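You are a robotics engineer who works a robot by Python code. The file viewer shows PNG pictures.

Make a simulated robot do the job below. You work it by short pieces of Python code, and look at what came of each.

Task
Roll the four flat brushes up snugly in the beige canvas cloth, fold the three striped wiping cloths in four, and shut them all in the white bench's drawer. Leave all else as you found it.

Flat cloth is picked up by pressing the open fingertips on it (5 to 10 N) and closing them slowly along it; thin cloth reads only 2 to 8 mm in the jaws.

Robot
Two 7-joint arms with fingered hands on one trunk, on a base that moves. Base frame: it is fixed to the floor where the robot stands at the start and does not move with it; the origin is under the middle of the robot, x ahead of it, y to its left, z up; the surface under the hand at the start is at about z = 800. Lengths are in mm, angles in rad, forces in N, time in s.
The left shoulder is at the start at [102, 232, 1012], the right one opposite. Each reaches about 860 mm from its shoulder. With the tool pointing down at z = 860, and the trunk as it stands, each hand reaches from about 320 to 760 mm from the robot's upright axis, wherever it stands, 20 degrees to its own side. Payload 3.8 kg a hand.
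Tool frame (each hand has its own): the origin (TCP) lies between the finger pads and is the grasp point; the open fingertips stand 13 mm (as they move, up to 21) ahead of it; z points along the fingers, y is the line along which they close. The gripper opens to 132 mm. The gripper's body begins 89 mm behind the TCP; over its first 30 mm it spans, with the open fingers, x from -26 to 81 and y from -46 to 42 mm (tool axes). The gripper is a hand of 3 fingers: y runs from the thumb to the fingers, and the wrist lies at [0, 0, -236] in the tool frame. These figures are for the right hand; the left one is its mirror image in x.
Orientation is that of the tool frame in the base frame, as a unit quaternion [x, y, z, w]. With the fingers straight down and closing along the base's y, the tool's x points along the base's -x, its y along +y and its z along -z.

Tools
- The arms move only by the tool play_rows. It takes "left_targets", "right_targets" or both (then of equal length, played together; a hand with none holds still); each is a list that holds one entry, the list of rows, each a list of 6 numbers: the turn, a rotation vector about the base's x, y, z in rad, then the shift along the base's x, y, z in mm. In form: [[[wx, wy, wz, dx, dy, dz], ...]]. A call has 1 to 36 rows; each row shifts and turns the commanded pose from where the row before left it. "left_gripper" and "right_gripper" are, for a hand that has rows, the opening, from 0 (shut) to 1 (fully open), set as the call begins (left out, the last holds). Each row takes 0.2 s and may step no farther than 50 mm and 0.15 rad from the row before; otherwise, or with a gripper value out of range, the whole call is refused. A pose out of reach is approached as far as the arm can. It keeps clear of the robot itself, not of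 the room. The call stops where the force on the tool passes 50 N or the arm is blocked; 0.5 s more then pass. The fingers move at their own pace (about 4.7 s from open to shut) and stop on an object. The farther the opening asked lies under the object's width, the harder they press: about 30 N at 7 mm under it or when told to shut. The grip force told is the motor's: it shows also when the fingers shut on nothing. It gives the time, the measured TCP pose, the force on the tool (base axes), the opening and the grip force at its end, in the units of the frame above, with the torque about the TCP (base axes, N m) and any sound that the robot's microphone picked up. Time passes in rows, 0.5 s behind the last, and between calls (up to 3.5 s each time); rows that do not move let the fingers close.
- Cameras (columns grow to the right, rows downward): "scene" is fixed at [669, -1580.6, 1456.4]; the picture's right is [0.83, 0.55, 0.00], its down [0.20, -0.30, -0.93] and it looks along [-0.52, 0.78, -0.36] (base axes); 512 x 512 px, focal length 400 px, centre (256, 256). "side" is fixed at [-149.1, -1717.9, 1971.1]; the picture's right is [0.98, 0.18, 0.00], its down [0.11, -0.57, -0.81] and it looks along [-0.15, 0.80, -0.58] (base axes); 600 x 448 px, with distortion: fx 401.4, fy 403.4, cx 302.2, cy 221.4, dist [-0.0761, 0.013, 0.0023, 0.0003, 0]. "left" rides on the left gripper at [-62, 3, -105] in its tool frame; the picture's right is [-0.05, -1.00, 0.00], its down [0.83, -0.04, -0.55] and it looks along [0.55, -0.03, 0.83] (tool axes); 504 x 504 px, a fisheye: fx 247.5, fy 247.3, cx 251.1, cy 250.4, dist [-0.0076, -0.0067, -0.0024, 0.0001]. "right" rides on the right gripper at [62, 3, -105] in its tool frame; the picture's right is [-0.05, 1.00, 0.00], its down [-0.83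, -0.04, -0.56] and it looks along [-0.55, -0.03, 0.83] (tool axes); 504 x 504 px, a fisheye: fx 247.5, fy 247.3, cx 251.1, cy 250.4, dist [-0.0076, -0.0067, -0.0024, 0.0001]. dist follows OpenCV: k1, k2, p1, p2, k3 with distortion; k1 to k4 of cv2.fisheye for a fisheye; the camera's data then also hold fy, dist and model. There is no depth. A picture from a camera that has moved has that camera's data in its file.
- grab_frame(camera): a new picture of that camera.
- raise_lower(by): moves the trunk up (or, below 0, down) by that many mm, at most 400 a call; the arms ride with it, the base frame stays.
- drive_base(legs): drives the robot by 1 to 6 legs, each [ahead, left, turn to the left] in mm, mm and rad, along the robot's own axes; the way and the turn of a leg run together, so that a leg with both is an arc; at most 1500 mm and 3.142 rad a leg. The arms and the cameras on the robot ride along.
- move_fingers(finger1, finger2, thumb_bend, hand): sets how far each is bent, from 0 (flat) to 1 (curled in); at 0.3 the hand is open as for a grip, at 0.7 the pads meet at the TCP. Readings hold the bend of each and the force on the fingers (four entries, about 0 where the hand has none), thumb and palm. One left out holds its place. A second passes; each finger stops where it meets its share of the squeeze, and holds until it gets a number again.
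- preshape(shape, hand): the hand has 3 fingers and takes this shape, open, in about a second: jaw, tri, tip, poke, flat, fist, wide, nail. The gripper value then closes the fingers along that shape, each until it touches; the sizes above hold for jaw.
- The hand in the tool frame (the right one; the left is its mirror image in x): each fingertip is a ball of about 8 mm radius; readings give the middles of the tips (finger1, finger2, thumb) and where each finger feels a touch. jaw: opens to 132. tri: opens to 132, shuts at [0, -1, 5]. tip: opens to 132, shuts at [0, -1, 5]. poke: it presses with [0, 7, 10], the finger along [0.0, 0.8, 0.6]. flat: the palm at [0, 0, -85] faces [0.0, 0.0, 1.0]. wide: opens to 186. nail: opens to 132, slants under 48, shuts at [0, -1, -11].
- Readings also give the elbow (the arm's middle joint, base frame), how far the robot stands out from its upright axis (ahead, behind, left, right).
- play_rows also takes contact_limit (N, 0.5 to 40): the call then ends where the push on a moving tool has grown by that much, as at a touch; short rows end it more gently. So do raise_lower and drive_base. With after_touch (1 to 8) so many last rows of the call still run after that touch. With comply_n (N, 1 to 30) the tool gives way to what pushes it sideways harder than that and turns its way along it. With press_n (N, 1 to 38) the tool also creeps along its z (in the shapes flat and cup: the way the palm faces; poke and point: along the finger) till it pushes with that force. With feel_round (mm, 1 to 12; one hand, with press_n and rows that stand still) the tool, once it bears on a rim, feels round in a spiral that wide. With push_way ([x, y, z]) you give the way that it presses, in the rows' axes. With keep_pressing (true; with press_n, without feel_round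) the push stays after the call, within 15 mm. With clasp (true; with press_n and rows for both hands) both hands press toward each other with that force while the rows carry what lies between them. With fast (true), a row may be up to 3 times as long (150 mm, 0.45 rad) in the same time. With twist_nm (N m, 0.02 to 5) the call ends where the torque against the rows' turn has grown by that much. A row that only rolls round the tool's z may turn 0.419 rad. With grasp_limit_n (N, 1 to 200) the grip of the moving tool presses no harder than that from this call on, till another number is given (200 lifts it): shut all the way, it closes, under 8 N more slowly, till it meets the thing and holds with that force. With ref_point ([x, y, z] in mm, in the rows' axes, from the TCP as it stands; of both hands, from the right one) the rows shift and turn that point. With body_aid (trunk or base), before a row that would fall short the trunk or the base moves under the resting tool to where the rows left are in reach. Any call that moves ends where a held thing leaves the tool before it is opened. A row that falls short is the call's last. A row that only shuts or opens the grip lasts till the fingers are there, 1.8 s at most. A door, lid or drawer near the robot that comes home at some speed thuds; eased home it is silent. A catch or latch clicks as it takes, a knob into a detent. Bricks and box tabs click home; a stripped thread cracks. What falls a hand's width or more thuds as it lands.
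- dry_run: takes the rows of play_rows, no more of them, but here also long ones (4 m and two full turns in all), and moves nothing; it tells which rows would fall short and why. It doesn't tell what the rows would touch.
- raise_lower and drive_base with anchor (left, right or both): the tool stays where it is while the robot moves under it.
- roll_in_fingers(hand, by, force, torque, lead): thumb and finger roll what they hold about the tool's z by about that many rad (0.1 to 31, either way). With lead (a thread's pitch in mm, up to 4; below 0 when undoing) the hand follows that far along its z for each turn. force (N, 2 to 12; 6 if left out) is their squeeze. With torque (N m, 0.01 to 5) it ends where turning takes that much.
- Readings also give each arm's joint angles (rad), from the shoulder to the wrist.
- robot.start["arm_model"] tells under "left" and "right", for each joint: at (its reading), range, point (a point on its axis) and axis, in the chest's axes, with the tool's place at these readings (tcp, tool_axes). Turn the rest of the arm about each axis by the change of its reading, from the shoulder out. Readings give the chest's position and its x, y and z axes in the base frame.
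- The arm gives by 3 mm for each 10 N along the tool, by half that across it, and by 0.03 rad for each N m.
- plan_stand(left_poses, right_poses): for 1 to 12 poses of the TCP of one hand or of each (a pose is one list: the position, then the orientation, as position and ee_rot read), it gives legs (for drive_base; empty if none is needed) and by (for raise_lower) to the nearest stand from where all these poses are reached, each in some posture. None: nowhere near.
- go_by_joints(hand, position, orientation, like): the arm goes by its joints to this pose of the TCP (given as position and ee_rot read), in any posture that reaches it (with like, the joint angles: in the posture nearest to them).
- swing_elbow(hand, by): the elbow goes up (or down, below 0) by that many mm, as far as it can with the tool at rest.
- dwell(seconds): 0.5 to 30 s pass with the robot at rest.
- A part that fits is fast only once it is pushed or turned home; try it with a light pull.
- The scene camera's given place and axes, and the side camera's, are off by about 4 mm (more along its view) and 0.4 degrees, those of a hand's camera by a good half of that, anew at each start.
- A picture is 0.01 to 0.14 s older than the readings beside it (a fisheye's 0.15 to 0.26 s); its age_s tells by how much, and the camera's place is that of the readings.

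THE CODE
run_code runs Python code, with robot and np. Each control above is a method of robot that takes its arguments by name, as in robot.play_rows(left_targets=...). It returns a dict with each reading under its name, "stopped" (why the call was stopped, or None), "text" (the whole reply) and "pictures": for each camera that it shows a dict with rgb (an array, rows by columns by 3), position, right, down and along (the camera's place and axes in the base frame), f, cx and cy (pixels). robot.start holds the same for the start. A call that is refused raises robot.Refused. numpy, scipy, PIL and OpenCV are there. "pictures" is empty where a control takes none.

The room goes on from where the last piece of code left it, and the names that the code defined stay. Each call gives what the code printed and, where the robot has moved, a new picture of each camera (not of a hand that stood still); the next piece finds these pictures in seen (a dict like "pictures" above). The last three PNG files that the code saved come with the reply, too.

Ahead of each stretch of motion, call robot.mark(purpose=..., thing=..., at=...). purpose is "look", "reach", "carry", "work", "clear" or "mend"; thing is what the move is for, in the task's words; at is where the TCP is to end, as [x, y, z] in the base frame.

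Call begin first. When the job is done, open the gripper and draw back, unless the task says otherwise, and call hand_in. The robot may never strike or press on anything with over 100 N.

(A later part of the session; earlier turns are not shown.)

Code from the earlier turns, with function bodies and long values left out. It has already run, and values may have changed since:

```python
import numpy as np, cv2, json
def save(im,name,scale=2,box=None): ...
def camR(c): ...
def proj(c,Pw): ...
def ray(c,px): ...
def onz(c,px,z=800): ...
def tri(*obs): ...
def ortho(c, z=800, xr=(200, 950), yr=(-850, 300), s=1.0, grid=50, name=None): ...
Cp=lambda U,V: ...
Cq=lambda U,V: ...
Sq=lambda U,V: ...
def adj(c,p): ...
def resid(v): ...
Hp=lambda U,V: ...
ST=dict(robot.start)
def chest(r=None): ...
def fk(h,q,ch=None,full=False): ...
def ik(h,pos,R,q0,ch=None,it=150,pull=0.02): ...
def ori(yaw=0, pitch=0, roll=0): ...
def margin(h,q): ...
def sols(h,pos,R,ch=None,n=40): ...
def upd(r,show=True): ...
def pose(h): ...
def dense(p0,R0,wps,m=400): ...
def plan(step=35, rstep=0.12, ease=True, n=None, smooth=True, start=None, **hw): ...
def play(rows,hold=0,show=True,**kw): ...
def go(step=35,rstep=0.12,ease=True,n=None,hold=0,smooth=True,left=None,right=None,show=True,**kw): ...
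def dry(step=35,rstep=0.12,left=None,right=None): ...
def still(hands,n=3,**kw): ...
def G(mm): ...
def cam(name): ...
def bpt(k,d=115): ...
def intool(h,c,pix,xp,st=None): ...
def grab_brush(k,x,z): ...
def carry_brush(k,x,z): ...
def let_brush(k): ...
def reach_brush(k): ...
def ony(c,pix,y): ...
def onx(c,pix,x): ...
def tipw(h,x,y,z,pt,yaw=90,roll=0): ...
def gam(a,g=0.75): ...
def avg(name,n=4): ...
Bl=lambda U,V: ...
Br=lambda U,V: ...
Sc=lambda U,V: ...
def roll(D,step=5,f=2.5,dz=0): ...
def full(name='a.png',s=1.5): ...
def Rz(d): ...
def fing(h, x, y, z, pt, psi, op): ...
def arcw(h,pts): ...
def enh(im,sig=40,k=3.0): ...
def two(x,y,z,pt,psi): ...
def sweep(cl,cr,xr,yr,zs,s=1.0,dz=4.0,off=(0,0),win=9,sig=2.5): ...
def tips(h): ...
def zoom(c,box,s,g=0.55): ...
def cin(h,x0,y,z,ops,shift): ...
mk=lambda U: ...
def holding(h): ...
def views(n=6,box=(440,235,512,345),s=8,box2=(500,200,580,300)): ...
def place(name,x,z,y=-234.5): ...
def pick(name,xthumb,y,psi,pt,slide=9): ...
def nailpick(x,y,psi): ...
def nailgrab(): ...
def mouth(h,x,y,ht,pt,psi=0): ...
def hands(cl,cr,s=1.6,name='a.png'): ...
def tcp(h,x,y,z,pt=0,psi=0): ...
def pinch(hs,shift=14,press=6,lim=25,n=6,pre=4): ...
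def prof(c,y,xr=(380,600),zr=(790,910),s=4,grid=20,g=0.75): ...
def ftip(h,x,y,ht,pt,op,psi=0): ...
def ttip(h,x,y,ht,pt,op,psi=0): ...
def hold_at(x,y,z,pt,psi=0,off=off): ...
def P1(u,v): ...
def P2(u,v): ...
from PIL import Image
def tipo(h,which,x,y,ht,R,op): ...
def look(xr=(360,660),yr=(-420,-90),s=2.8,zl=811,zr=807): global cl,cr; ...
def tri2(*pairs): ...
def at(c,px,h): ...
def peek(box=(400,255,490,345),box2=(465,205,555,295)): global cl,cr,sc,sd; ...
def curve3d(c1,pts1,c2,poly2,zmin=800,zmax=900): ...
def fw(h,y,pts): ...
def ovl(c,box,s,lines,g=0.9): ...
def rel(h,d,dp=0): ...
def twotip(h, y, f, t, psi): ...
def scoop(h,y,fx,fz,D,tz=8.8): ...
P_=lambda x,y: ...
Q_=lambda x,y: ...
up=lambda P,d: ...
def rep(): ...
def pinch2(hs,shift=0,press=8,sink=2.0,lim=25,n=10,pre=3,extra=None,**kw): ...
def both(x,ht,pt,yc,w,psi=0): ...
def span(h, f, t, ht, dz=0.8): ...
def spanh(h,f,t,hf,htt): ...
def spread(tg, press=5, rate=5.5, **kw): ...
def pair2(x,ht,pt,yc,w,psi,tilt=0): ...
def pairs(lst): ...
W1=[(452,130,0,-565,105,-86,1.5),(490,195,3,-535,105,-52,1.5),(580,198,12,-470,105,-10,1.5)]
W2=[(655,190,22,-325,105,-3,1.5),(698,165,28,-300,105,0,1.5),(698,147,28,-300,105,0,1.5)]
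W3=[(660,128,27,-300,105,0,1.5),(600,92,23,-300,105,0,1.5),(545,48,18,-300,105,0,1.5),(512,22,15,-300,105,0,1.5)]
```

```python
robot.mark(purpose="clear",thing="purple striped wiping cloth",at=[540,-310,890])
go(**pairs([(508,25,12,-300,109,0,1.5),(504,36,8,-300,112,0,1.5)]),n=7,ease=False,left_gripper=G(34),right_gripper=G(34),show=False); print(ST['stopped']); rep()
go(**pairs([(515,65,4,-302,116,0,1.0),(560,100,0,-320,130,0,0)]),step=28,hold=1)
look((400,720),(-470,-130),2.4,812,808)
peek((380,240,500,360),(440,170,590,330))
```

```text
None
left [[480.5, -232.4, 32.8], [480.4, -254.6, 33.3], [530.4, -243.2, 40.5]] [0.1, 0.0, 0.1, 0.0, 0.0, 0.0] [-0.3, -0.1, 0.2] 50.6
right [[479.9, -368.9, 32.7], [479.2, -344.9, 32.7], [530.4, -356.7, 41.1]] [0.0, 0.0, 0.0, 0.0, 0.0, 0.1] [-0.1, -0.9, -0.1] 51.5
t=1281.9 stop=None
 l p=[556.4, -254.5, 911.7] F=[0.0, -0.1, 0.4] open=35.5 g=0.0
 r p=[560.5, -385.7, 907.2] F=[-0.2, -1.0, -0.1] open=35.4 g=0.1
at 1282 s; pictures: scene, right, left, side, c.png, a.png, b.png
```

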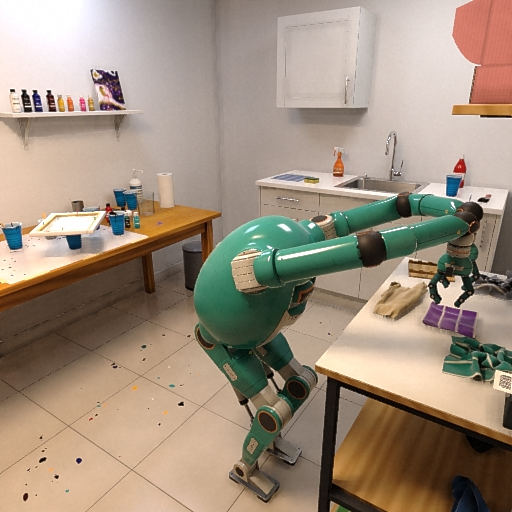

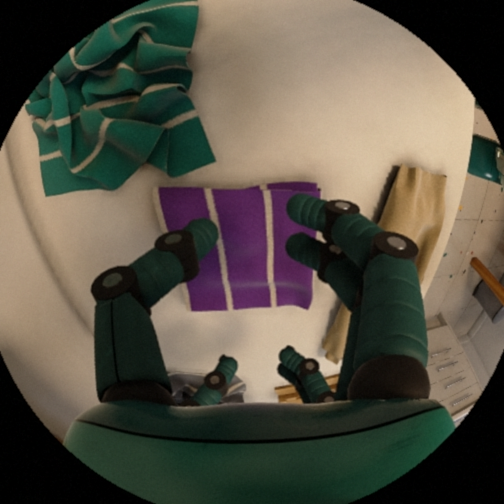

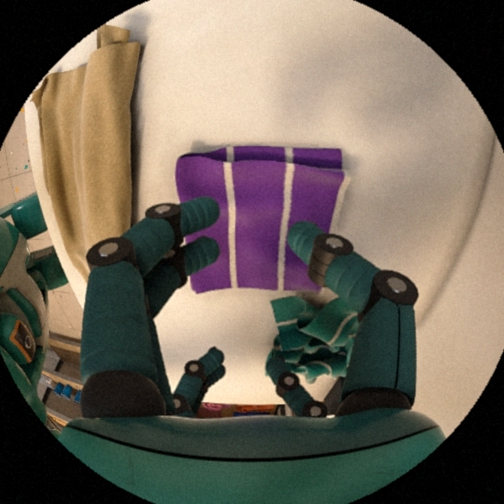

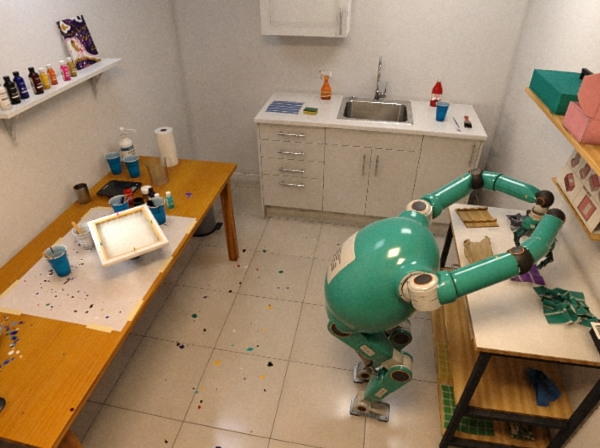

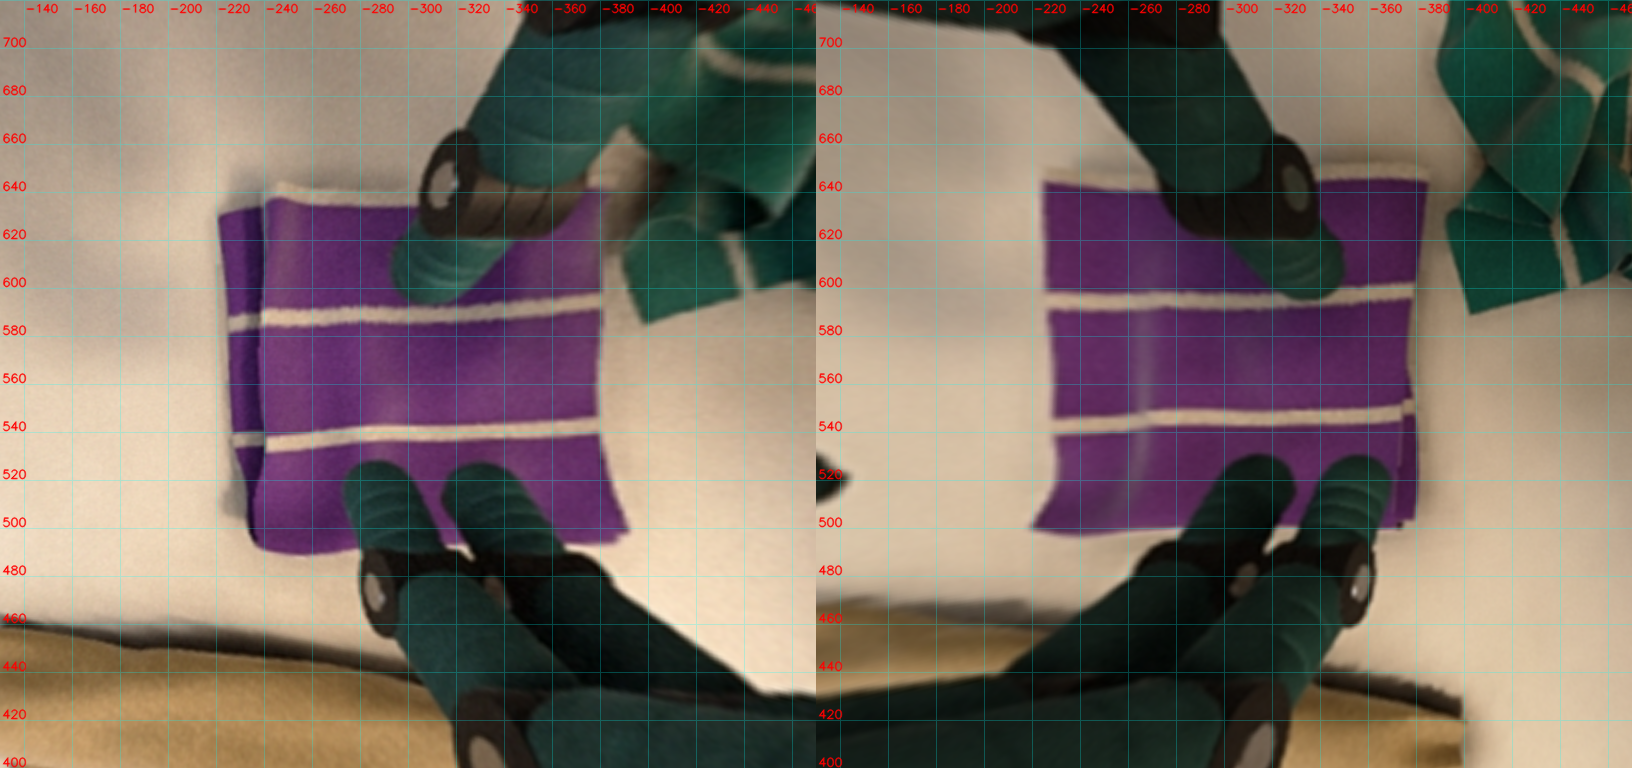

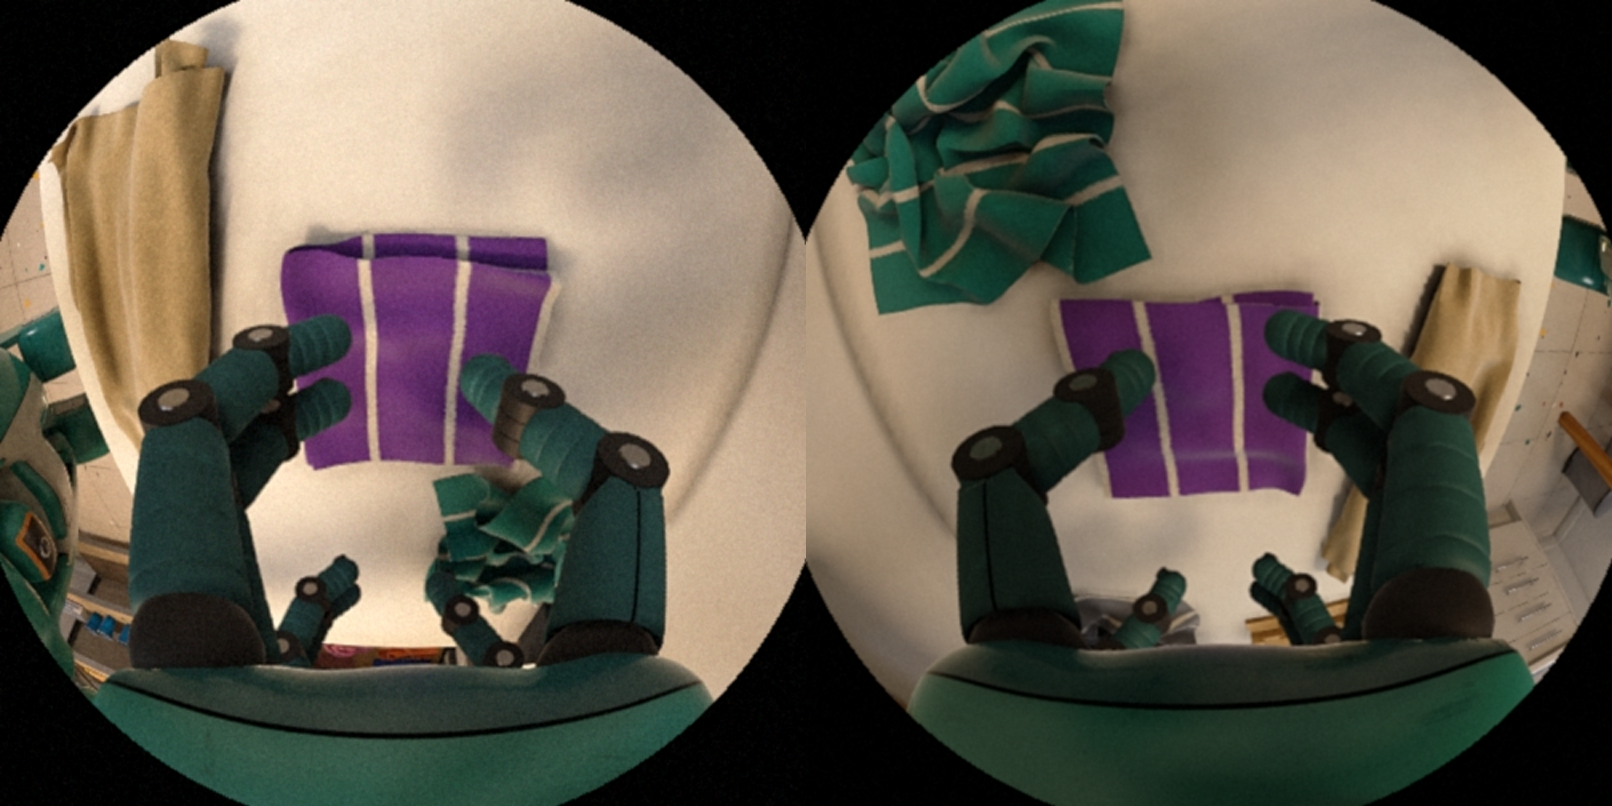

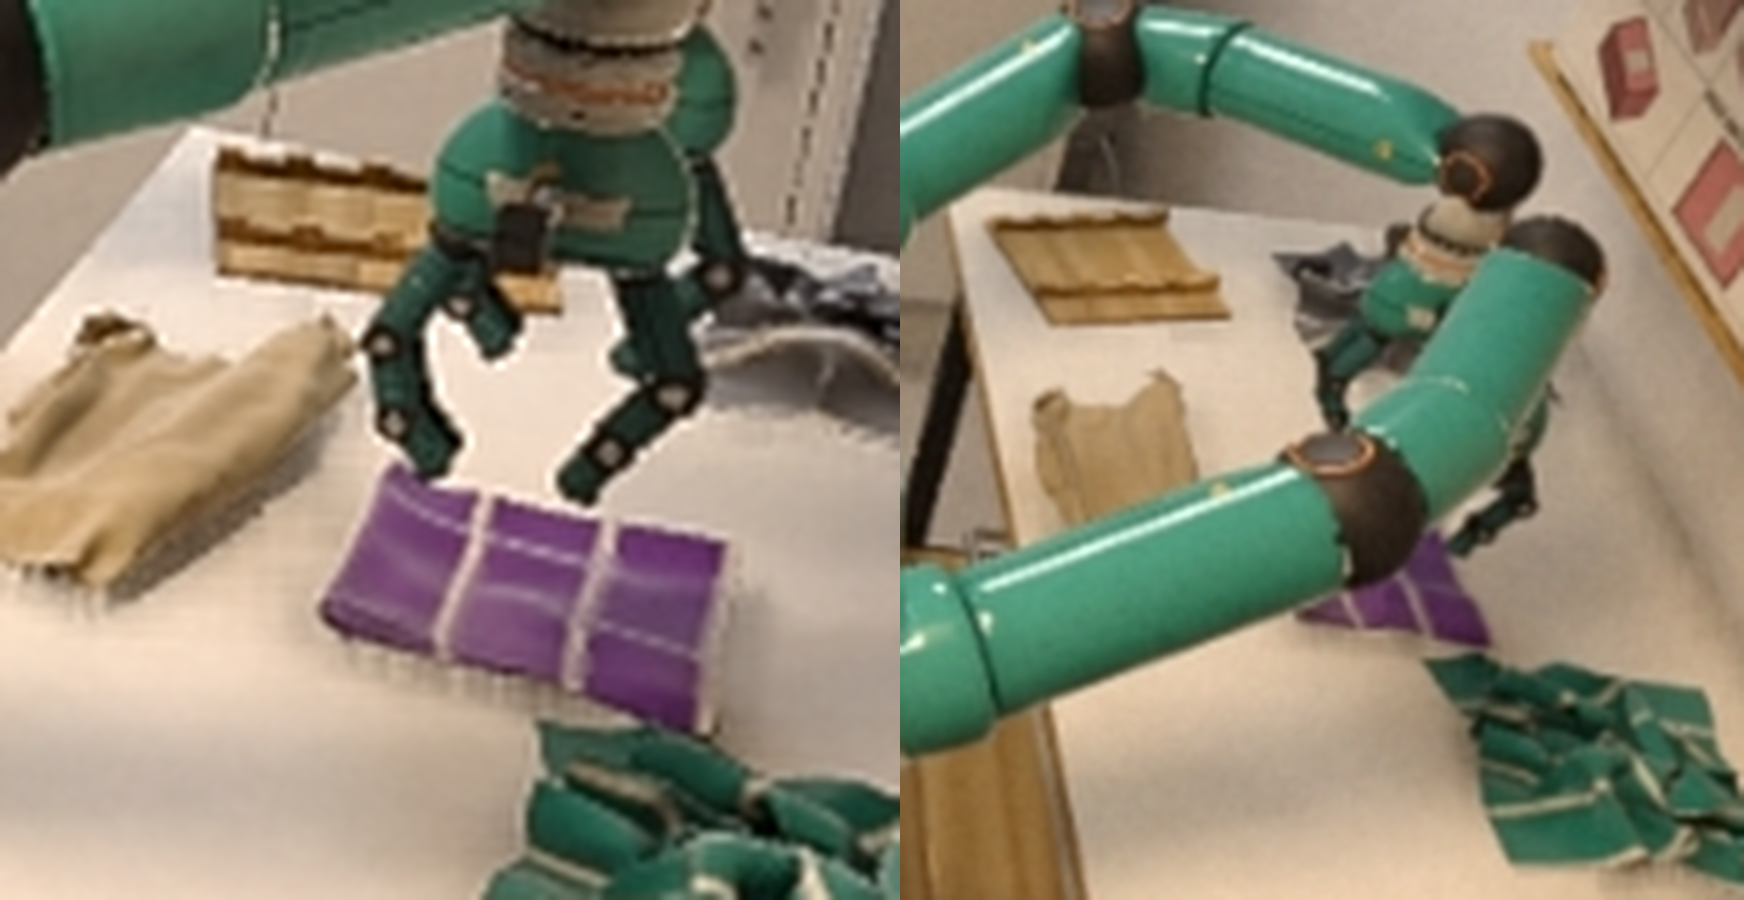

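```python
cl=avg('left',4); cr=avg('right',4)
Image.fromarray(np.hstack([ortho(cr,804,(560,820),(-630,-360),s=3.4,grid=20),ortho(cl,808,(560,820),(-630,-360),s=3.4,grid=20)])).save('c.png')
sc=avg('scene',4)
Image.fromarray(zoom(sc,(432,325,512,395),12,0.8)).save('b.png')
```

```text
at 1282 s; pictures: c.png, b.png
```

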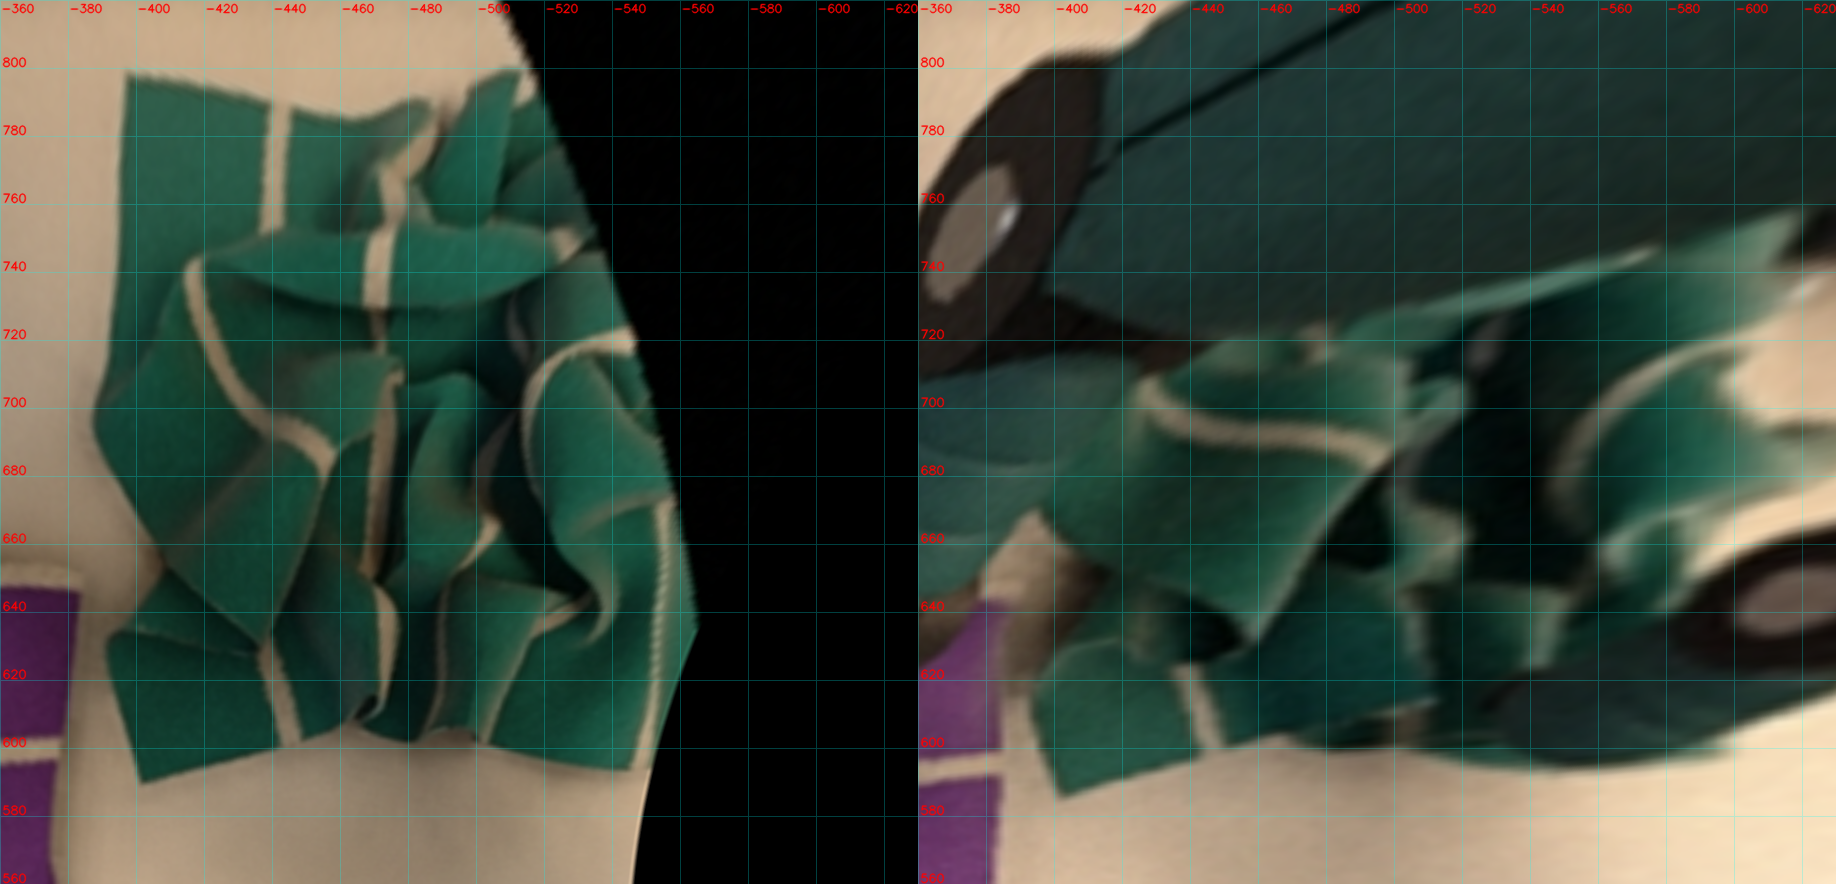

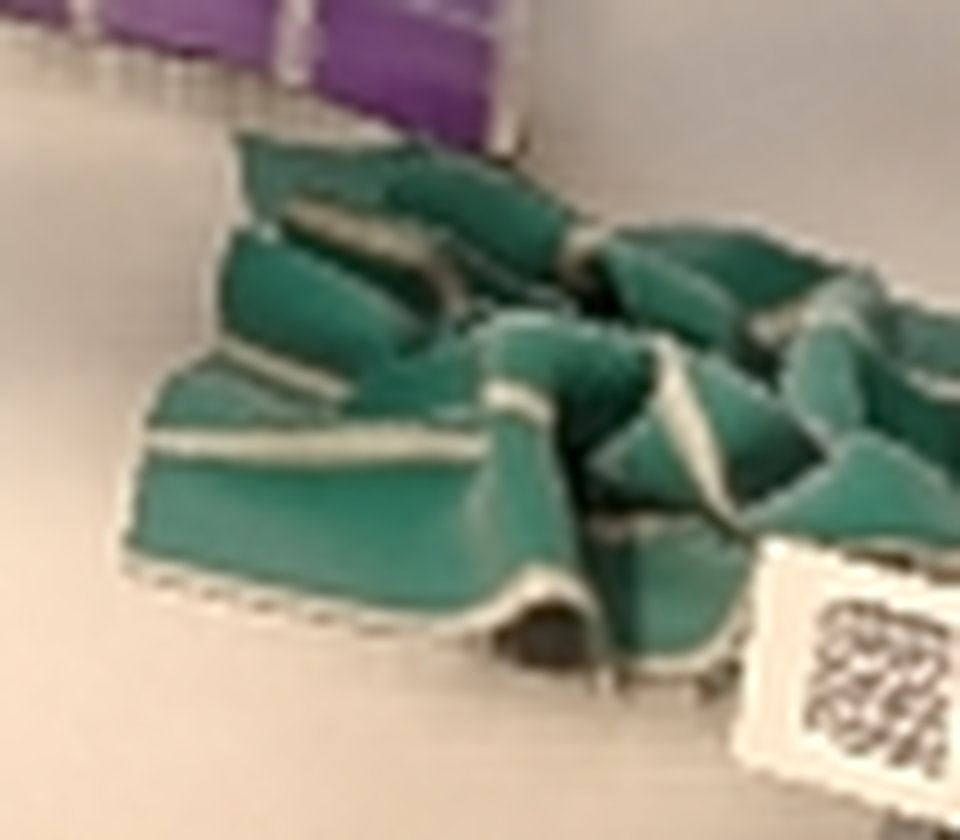

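```python
def chk(step=35,rstep=0.12,left=None,right=None):
    hw={h:w for h,w in(('left',left),('right',right)) if w is not None}
    rows=plan(step,rstep,**hw)
    t=robot.dry_run(**{h+'_targets':[v.round(4).tolist()] for h,v in rows.items()})['text']
    ok=t.startswith('every row is in reach')
    if not ok: print('DRY:',t[:400])
    return ok
def sgo(**kw):
    if not chk(left=kw.get('left'),right=kw.get('right')): raise RuntimeError('out of reach')
    return go(**kw)
robot.mark(purpose="reach",thing="green striped wiping cloth",at=[615,-495,865])
sgo(left=[mouth('left',590,-360,95,0,8),mouth('left',610,-420,58,0,14)],right=[mouth('right',595,-510,95,0,-2),mouth('right',615,-573,58,0,-3)],step=32,left_gripper=G(27),right_gripper=G(30),hold=1)
look((540,780),(-650,-350),3,807.5,803.5)
```

```text
t=1284.0 stop=None
 l p=[607.8, -420.4, 869.7] F=[-0.3, 0.0, 0.3] open=27.0 g=0.1
 r p=[614.2, -573.3, 865.4] F=[-0.3, -0.8, -0.2] open=30.1 g=0.1
at 1284 s; pictures: scene, right, left, side, a.png, c.png
```

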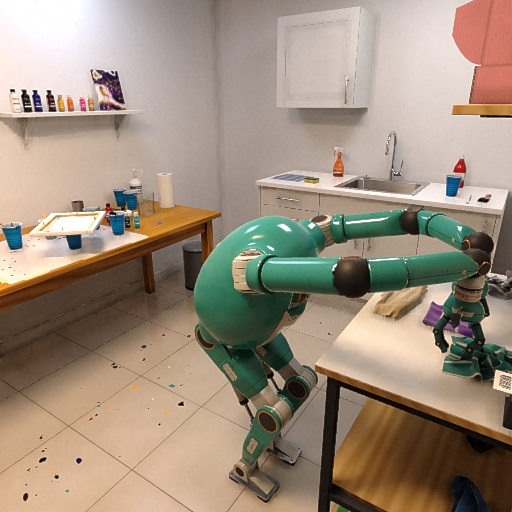

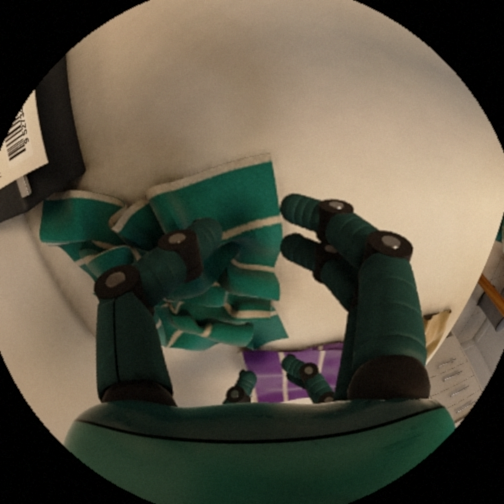

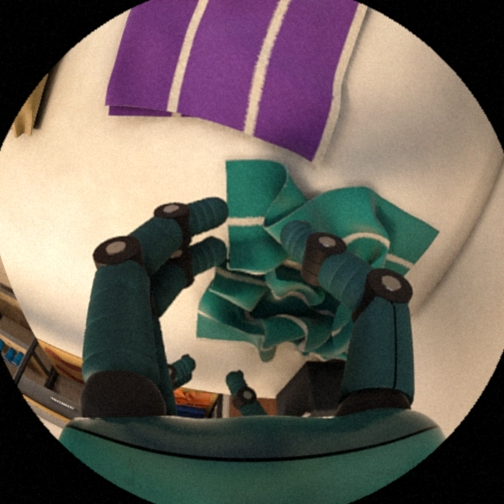

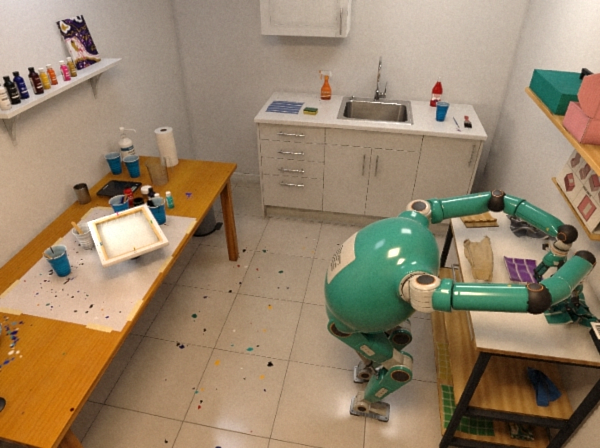

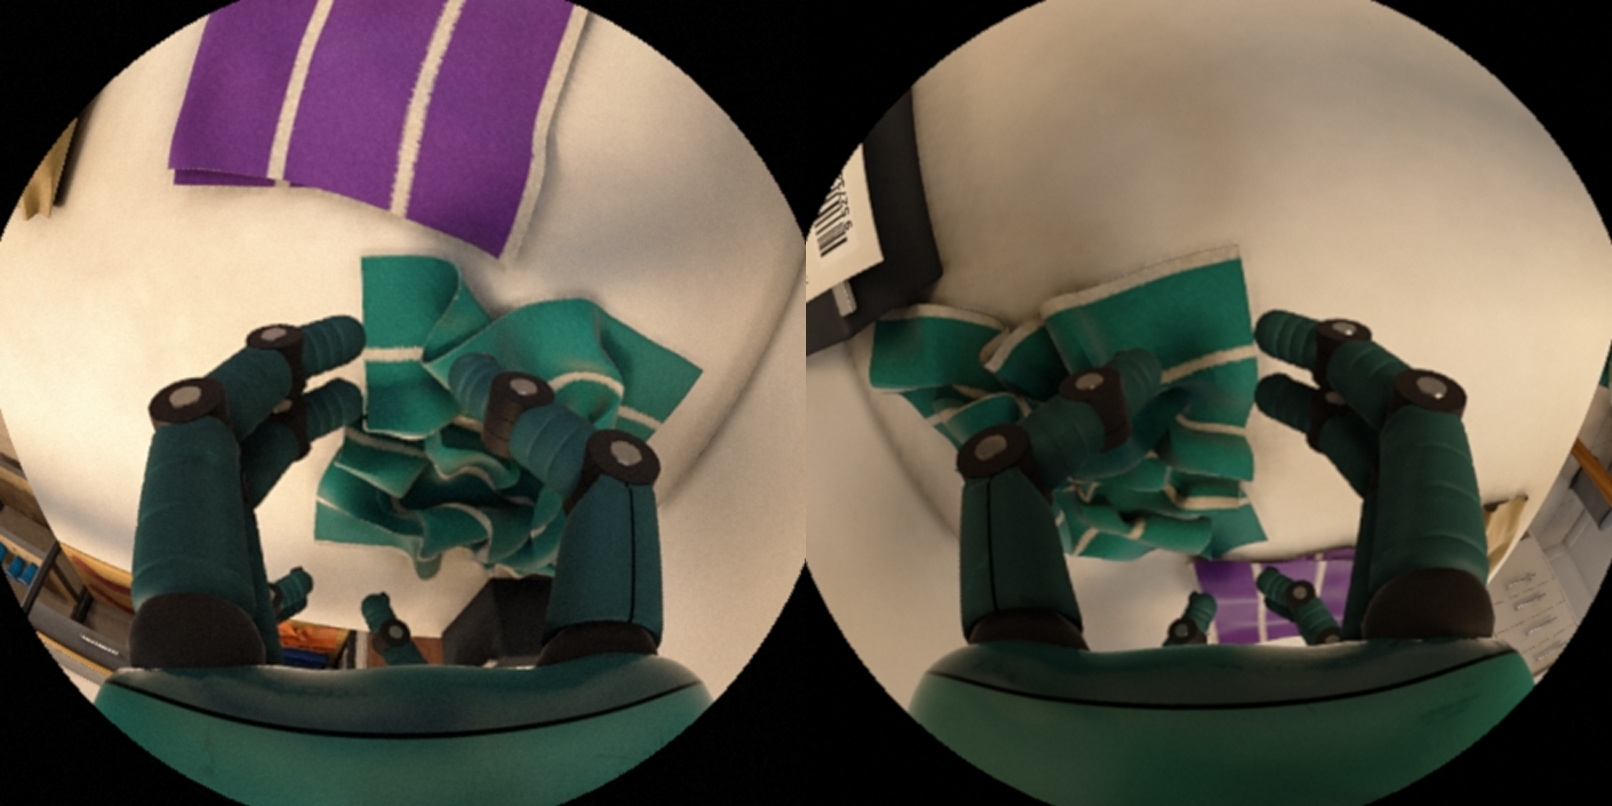

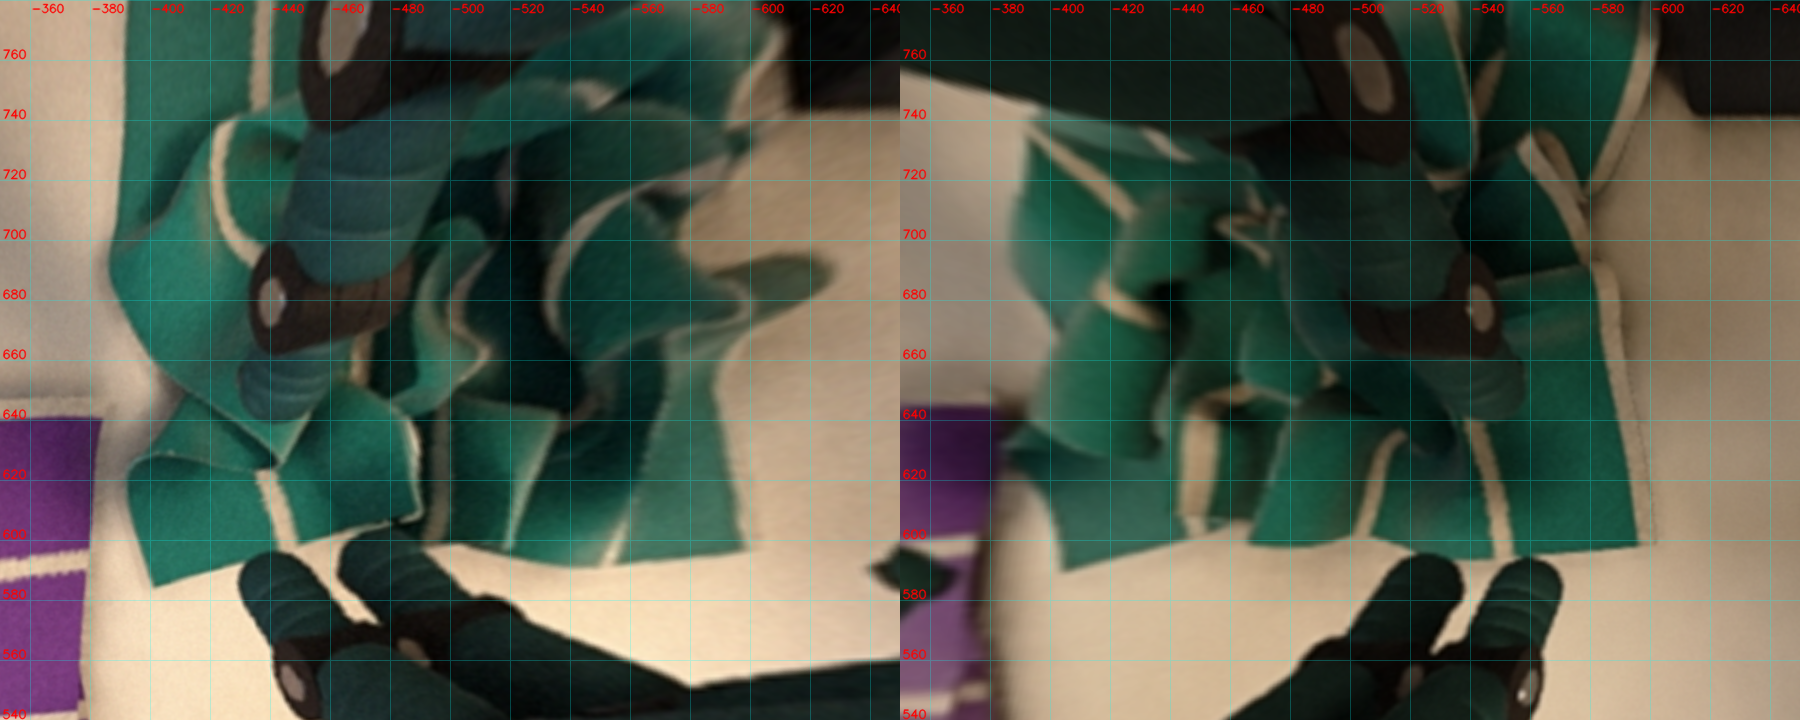

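```python
robot.mark(purpose="reach",thing="green striped wiping cloth",at=[623,-495,815])
sgo(left=[mouth('left',608,-422,28,0,14),mouth('left',613,-420.5,16,0,14),mouth('left',622.5,-418,10.5,0,14)],
    right=[mouth('right',622,-573,32,0,2),mouth('right',625,-573,18,0.3,4),mouth('right',626,-573,10.5,0.5,5)],step=14,show=False); rep()
robot.mark(purpose="work",thing="green striped wiping cloth",at=[610,-495,860])
pinch2(['left','right'],shift=0,pre=4,n=9)
L=pose('left');R_=pose('right')
go(left=[(L[0]+[-8,-3,45],L[1])],right=[(R_[0]+[-8,-3,45],R_[1])],step=14)
rep()
look((540,780),(-650,-350),3,807.5,803.5)
```

```text
left [[597.9, -412.7, 10.8], [604.6, -435.7, 10.2], [643.4, -413.0, 11.6]] [0.1, 0.0, 0.0, 0.1, 0.0, 0.0] [-0.6, 0.4, 0.6] 43.6
right [[605.9, -586.4, 10.3], [602.6, -562.5, 10.5], [650.9, -570.1, 11.7]] [0.1, 0.0, 0.0, 0.1, 0.0, 0.0] [-0.1, -0.9, 0.0] 46.9
left pressed [[597.8, -412.7, 9.6], [604.5, -435.7, 9.1], [643.8, -412.7, 9.9]] [-1.3, 0.5, 8.6]
right pressed [[605.1, -586.5, 8.7], [602.4, -562.8, 9.7], [650.1, -570.2, 10.1]] [0.0, -0.7, 7.8]
left holding 2.8 open 0.0 F [0.7, 0.5, 9.2] [[-11.4, 1.4, 3.9], [11.1, 1.8, 3.5], [-0.5, -1.2, 2.7]]
right holding 14.6 open 0.0 F [-0.5, -1.2, 10.7] [[11.3, 6.6, 5.0], [-11.7, 8.4, 5.1], [-0.2, -7.1, 3.7]]
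t=1293.7 stop=None
 l p=[611.3, -421.5, 858.7] F=[-0.6, 0.2, 0.7] open=0.0 g=5.1
 r p=[618.4, -575.2, 854.6] F=[0.0, -1.0, -0.2] open=0.0 g=24.5
left [[610.1, -410.8, 48.2], [616.9, -433.0, 48.0], [615.0, -421.2, 50.3]] [0.0, 0.0, 0.1, 0.0, 0.0, 0.0] [-0.6, 0.2, 0.7] 1.5
right [[612.8, -587.0, 46.8], [610.3, -563.6, 46.8], [624.8, -574.3, 48.4]] [0.1, 0.1, 0.0, 0.0, 0.0, 0.0] [0.0, -1.0, -0.2] 13.2
at 1294 s; pictures: scene, right, left, side, a.png, c.png
```

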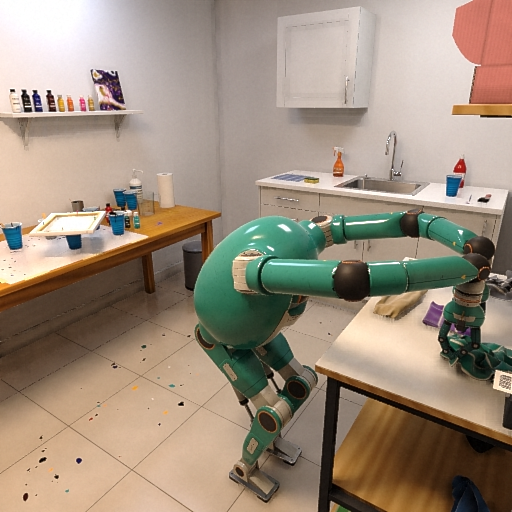

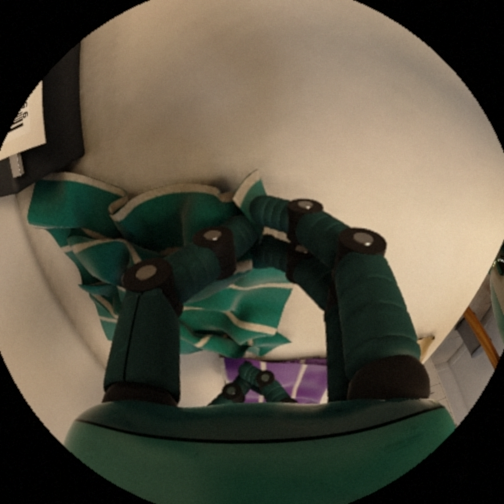

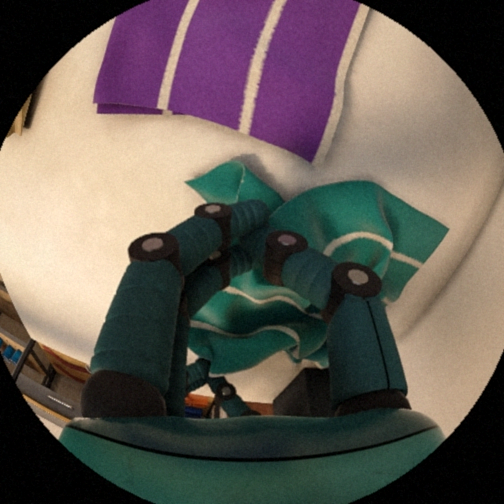

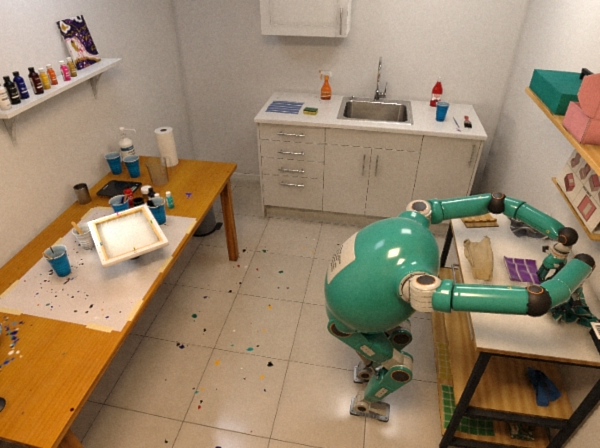

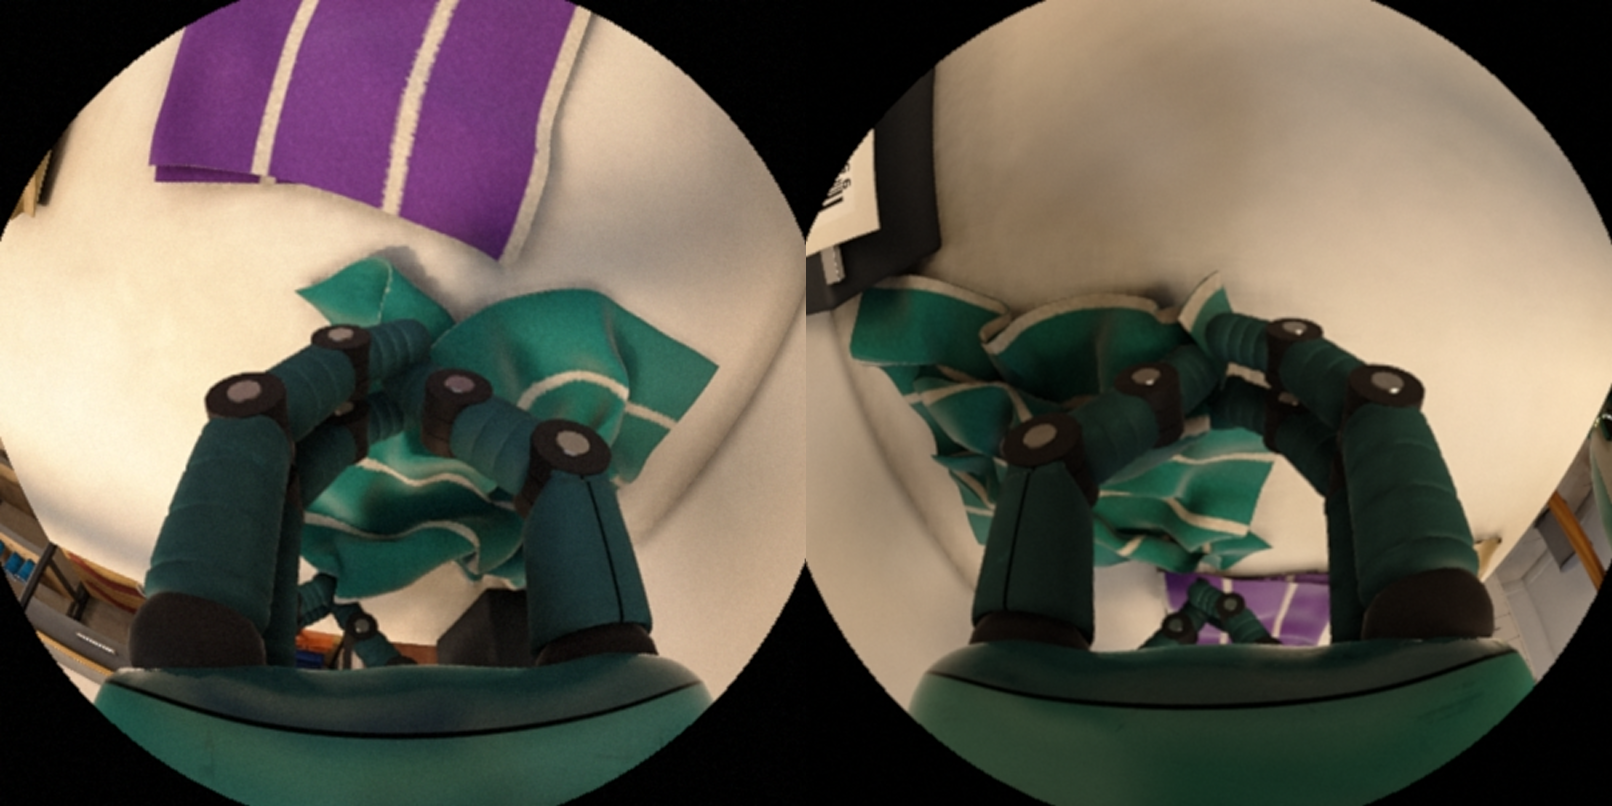

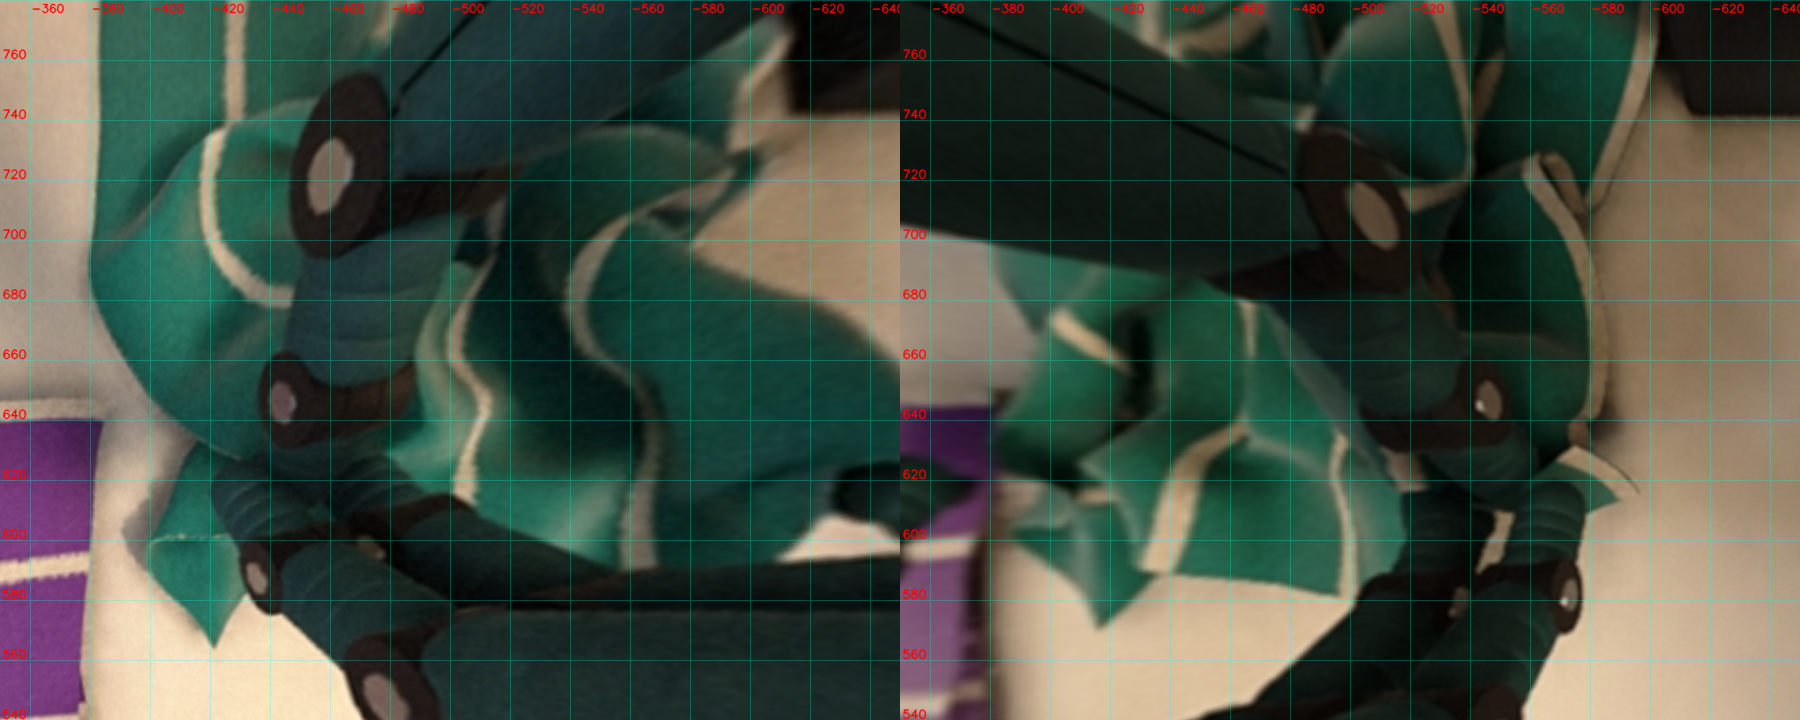

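```python
robot.mark(purpose="mend",thing="green striped wiping cloth",at=[595,-425,870])
sgo(left=[mouth('left',598,-424,62,0,5)],n=6,left_gripper=G(38),hold=1)
cl=avg('left',4); cr=avg('right',3); sc=avg('scene',3)
Image.fromarray(np.hstack([ortho(cl,807.5,(530,720),(-560,-350),s=4.4,grid=20),ortho(cr,803.5,(530,720),(-560,-350),s=4.4,grid=20)])).save('c.png')
Image.fromarray(np.hstack([zoom(cl,(150,110,350,310),4.5,0.7),zoom(sc,(420,310,500,390),11.25,0.8)])).save('b.png')
```

```text
t=1295.6 stop=None
 l p=[595.2, -423.3, 873.3] F=[0.0, 0.2, 0.5] open=40.1 g=0.0
 r p=[618.3, -575.2, 854.5] F=[0.1, -0.9, -0.1] open=0.0 g=25.1
at 1296 s; pictures: scene, left, side, c.png, b.png
```

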